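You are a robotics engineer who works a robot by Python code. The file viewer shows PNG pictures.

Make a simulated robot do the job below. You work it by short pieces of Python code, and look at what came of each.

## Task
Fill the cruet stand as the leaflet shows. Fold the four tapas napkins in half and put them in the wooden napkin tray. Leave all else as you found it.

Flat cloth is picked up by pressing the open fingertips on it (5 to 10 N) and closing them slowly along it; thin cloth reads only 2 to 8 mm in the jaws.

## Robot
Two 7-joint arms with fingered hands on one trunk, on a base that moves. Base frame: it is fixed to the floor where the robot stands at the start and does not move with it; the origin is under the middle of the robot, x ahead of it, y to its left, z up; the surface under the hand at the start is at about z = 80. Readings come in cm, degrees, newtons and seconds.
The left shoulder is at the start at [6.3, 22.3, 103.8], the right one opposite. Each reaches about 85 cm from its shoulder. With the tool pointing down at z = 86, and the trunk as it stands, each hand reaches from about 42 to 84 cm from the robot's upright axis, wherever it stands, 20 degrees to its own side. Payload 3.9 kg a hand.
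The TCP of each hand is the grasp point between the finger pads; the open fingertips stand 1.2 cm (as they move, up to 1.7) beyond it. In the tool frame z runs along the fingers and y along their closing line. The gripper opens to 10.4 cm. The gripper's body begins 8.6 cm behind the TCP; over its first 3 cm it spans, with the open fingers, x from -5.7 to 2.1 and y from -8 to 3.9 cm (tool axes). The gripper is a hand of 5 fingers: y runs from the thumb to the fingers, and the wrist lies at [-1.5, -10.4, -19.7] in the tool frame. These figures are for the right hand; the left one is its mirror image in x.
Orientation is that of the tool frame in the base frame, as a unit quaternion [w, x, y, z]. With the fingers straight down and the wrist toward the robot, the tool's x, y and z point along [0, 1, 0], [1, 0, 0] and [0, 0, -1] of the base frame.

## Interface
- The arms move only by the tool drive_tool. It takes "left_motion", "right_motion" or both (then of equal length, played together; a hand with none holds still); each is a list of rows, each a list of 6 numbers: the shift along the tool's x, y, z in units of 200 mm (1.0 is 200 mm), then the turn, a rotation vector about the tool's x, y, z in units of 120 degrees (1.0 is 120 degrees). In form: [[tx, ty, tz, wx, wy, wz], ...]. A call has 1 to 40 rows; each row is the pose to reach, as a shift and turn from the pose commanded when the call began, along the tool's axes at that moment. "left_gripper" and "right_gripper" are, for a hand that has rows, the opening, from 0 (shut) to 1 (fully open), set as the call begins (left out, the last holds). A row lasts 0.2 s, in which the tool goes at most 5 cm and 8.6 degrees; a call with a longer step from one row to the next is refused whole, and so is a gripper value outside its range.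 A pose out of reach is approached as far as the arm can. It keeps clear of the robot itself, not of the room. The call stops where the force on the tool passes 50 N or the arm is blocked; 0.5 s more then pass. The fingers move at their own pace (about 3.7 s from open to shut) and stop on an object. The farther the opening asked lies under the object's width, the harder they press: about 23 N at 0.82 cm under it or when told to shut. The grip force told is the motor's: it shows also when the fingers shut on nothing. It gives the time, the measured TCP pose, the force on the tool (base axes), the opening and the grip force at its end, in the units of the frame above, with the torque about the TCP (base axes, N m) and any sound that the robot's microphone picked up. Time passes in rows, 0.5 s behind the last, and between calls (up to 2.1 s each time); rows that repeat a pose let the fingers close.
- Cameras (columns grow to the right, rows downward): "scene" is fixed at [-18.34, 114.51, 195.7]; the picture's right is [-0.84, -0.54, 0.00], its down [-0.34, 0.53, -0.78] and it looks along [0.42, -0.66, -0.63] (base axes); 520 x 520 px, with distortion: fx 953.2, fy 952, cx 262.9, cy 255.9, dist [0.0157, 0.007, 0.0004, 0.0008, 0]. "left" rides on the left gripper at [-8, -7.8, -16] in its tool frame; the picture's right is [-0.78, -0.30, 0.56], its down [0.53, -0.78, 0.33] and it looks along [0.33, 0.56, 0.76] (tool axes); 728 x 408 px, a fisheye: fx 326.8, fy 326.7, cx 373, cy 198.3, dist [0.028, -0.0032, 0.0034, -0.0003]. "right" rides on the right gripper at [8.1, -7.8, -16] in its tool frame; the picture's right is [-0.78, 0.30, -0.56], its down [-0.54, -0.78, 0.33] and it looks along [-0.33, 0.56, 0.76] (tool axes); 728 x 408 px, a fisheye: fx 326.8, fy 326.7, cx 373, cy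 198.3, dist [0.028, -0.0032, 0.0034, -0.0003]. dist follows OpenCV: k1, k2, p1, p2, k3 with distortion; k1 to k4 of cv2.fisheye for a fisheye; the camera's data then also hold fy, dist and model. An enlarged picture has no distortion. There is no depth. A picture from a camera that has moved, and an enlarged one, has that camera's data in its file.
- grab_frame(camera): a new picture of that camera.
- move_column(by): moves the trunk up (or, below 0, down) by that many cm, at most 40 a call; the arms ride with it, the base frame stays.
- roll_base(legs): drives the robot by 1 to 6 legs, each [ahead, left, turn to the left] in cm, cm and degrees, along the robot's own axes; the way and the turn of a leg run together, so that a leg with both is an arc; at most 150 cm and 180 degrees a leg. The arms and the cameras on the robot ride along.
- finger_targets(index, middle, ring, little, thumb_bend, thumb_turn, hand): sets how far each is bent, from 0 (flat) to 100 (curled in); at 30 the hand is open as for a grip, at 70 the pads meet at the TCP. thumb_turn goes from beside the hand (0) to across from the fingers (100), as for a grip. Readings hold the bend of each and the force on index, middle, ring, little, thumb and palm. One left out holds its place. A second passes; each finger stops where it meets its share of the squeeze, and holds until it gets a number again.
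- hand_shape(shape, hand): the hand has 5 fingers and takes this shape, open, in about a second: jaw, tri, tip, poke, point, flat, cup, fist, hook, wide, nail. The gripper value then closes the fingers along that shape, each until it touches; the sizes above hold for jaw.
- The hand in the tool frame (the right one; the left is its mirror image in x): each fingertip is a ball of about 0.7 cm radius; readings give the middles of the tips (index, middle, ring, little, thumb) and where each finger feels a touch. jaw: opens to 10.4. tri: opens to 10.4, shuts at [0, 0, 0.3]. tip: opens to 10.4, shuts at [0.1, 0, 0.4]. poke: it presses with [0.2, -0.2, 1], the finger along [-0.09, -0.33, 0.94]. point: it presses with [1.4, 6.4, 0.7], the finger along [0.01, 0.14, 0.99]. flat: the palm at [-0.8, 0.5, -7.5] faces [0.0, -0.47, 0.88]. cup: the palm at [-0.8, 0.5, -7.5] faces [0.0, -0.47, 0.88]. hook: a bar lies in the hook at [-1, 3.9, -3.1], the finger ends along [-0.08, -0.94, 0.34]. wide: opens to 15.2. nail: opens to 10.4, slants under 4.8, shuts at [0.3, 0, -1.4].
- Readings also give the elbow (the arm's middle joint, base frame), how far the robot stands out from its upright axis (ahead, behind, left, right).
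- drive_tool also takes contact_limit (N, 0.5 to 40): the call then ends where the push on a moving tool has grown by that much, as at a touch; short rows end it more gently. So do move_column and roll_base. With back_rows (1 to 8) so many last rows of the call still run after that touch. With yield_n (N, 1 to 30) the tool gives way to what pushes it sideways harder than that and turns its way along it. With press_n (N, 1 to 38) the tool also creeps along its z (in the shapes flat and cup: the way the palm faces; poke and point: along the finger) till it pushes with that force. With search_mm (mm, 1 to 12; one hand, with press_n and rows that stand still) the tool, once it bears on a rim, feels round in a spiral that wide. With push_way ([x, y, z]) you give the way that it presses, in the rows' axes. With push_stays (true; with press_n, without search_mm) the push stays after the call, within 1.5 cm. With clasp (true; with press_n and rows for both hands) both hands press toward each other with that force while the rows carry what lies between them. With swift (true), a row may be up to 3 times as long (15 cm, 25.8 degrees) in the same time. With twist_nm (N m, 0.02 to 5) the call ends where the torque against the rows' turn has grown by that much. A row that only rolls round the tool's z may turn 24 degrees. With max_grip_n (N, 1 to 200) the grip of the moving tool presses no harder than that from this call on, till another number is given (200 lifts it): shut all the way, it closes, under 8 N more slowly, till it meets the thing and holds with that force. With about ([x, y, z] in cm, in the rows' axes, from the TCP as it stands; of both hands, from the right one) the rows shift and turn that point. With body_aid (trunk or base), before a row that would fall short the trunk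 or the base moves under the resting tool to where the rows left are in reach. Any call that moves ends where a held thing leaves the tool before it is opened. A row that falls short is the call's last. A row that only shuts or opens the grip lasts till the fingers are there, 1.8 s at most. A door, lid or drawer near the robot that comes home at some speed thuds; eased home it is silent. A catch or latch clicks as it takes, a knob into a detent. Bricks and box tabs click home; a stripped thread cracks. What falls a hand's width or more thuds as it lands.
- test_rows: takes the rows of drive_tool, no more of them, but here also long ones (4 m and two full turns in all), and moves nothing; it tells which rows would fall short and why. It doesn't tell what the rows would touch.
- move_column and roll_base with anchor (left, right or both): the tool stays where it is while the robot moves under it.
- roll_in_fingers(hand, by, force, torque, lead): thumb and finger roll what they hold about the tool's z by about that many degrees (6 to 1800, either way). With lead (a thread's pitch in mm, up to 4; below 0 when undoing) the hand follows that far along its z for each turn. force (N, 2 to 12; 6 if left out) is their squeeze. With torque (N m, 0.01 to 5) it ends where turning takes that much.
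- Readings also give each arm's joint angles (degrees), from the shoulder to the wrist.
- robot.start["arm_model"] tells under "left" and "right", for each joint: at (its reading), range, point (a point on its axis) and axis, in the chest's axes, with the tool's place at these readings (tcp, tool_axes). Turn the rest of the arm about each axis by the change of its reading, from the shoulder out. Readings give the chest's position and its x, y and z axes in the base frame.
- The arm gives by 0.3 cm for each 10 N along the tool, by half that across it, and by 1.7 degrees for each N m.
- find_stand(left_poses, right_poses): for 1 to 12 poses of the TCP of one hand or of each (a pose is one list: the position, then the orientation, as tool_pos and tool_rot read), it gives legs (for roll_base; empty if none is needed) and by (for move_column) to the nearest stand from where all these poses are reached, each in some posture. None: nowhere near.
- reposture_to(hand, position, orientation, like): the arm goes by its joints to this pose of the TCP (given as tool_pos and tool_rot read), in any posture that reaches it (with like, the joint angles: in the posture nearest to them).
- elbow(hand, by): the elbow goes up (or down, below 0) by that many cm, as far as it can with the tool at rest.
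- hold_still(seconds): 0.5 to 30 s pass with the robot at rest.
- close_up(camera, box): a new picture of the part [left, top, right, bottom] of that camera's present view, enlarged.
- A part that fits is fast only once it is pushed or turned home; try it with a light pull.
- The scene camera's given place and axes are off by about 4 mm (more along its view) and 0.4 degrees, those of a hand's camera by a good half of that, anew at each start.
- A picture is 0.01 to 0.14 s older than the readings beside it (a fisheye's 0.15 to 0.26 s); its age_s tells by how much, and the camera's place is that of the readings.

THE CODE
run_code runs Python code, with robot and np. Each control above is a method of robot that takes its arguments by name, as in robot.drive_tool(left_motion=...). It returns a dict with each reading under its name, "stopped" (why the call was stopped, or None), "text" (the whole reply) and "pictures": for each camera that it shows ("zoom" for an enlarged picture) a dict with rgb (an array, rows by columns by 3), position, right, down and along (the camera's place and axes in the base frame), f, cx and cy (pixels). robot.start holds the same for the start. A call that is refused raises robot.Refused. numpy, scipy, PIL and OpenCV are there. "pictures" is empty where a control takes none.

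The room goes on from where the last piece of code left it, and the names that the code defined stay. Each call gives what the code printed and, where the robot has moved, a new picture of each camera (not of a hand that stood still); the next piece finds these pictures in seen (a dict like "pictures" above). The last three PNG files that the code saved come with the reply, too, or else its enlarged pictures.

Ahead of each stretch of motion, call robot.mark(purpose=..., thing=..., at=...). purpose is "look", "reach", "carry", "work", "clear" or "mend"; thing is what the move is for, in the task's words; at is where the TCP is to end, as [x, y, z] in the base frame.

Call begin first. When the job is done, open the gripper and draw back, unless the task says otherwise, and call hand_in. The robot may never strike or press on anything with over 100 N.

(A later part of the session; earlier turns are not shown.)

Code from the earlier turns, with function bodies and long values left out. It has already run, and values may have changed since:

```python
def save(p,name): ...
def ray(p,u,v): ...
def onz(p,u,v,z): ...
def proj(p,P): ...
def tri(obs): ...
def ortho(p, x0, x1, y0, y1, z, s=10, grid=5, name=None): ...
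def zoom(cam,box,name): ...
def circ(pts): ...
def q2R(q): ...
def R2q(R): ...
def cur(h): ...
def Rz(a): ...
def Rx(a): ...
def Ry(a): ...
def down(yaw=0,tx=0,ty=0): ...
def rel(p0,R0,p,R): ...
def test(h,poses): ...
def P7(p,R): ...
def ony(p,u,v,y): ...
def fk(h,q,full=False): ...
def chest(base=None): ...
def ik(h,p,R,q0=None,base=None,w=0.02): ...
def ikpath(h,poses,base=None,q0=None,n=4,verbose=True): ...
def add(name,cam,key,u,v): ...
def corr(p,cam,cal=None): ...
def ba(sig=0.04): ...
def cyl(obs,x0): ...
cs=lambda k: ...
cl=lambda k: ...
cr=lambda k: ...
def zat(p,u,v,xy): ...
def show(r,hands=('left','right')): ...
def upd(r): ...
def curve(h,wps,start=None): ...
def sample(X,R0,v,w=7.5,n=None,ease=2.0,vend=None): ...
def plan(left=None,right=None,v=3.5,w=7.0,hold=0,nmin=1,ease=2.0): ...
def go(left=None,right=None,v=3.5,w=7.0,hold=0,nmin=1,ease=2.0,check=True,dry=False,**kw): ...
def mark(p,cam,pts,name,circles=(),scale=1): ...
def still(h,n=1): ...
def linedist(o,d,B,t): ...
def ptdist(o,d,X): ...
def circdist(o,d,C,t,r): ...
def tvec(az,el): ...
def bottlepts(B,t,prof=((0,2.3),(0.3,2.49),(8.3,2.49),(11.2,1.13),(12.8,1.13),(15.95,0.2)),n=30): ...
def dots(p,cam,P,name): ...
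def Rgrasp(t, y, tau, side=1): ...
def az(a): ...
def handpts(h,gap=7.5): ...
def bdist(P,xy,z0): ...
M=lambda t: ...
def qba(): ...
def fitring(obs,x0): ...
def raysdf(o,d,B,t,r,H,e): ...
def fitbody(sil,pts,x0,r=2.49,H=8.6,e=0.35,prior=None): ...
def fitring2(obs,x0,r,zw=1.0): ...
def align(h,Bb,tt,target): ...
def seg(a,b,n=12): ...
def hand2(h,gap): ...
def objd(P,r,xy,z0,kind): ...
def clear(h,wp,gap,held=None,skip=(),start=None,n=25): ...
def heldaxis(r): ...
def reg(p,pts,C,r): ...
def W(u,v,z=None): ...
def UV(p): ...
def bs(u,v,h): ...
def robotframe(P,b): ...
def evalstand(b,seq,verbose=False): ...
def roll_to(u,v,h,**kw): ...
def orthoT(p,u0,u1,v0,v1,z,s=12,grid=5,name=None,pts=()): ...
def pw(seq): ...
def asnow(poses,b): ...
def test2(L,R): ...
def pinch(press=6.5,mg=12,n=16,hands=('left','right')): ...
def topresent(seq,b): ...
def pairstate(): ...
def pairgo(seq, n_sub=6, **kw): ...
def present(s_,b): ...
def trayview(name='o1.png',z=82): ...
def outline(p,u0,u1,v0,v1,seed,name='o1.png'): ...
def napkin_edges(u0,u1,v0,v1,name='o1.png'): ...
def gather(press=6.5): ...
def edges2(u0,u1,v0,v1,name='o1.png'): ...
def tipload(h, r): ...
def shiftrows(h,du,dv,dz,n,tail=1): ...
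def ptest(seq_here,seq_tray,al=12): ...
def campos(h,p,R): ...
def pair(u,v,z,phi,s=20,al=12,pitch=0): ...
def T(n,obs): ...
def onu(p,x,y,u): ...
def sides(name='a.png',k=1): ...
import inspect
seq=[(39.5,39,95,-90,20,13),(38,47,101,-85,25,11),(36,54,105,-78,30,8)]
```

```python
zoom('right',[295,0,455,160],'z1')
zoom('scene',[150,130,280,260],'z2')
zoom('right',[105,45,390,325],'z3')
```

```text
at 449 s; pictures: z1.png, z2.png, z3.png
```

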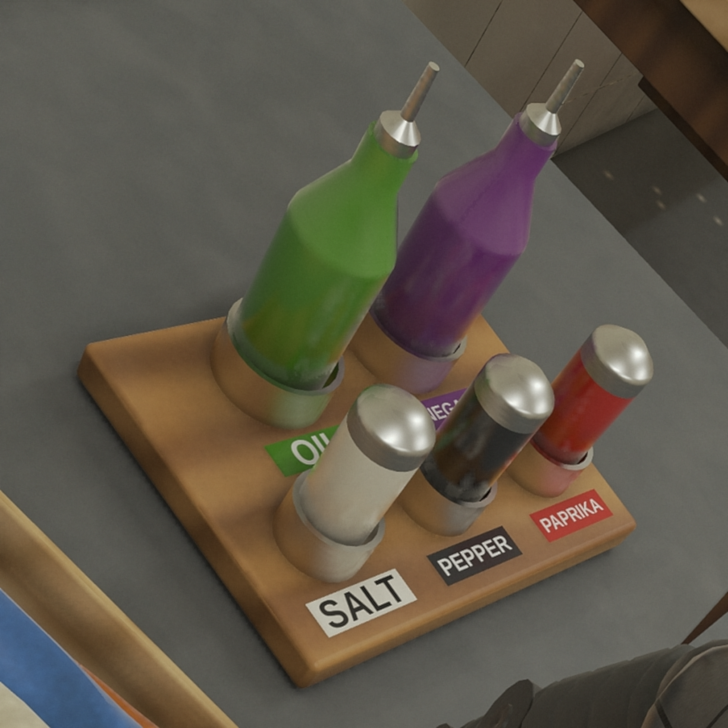

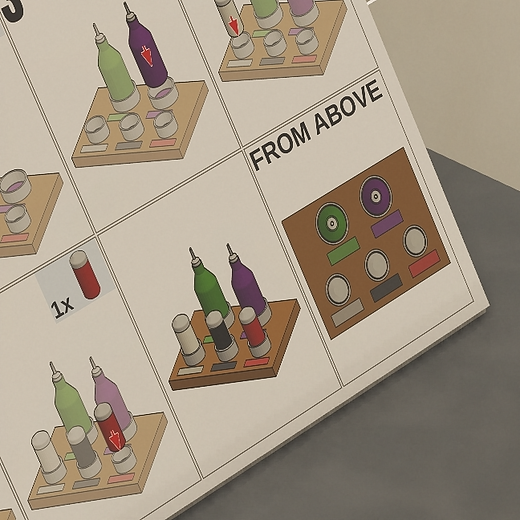

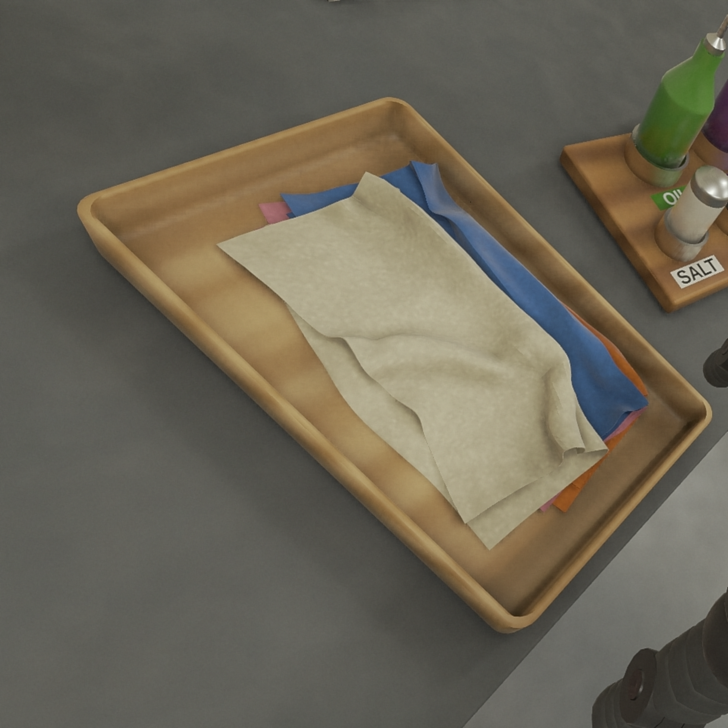

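Request:
hand_in()

```text
Handed in.
```

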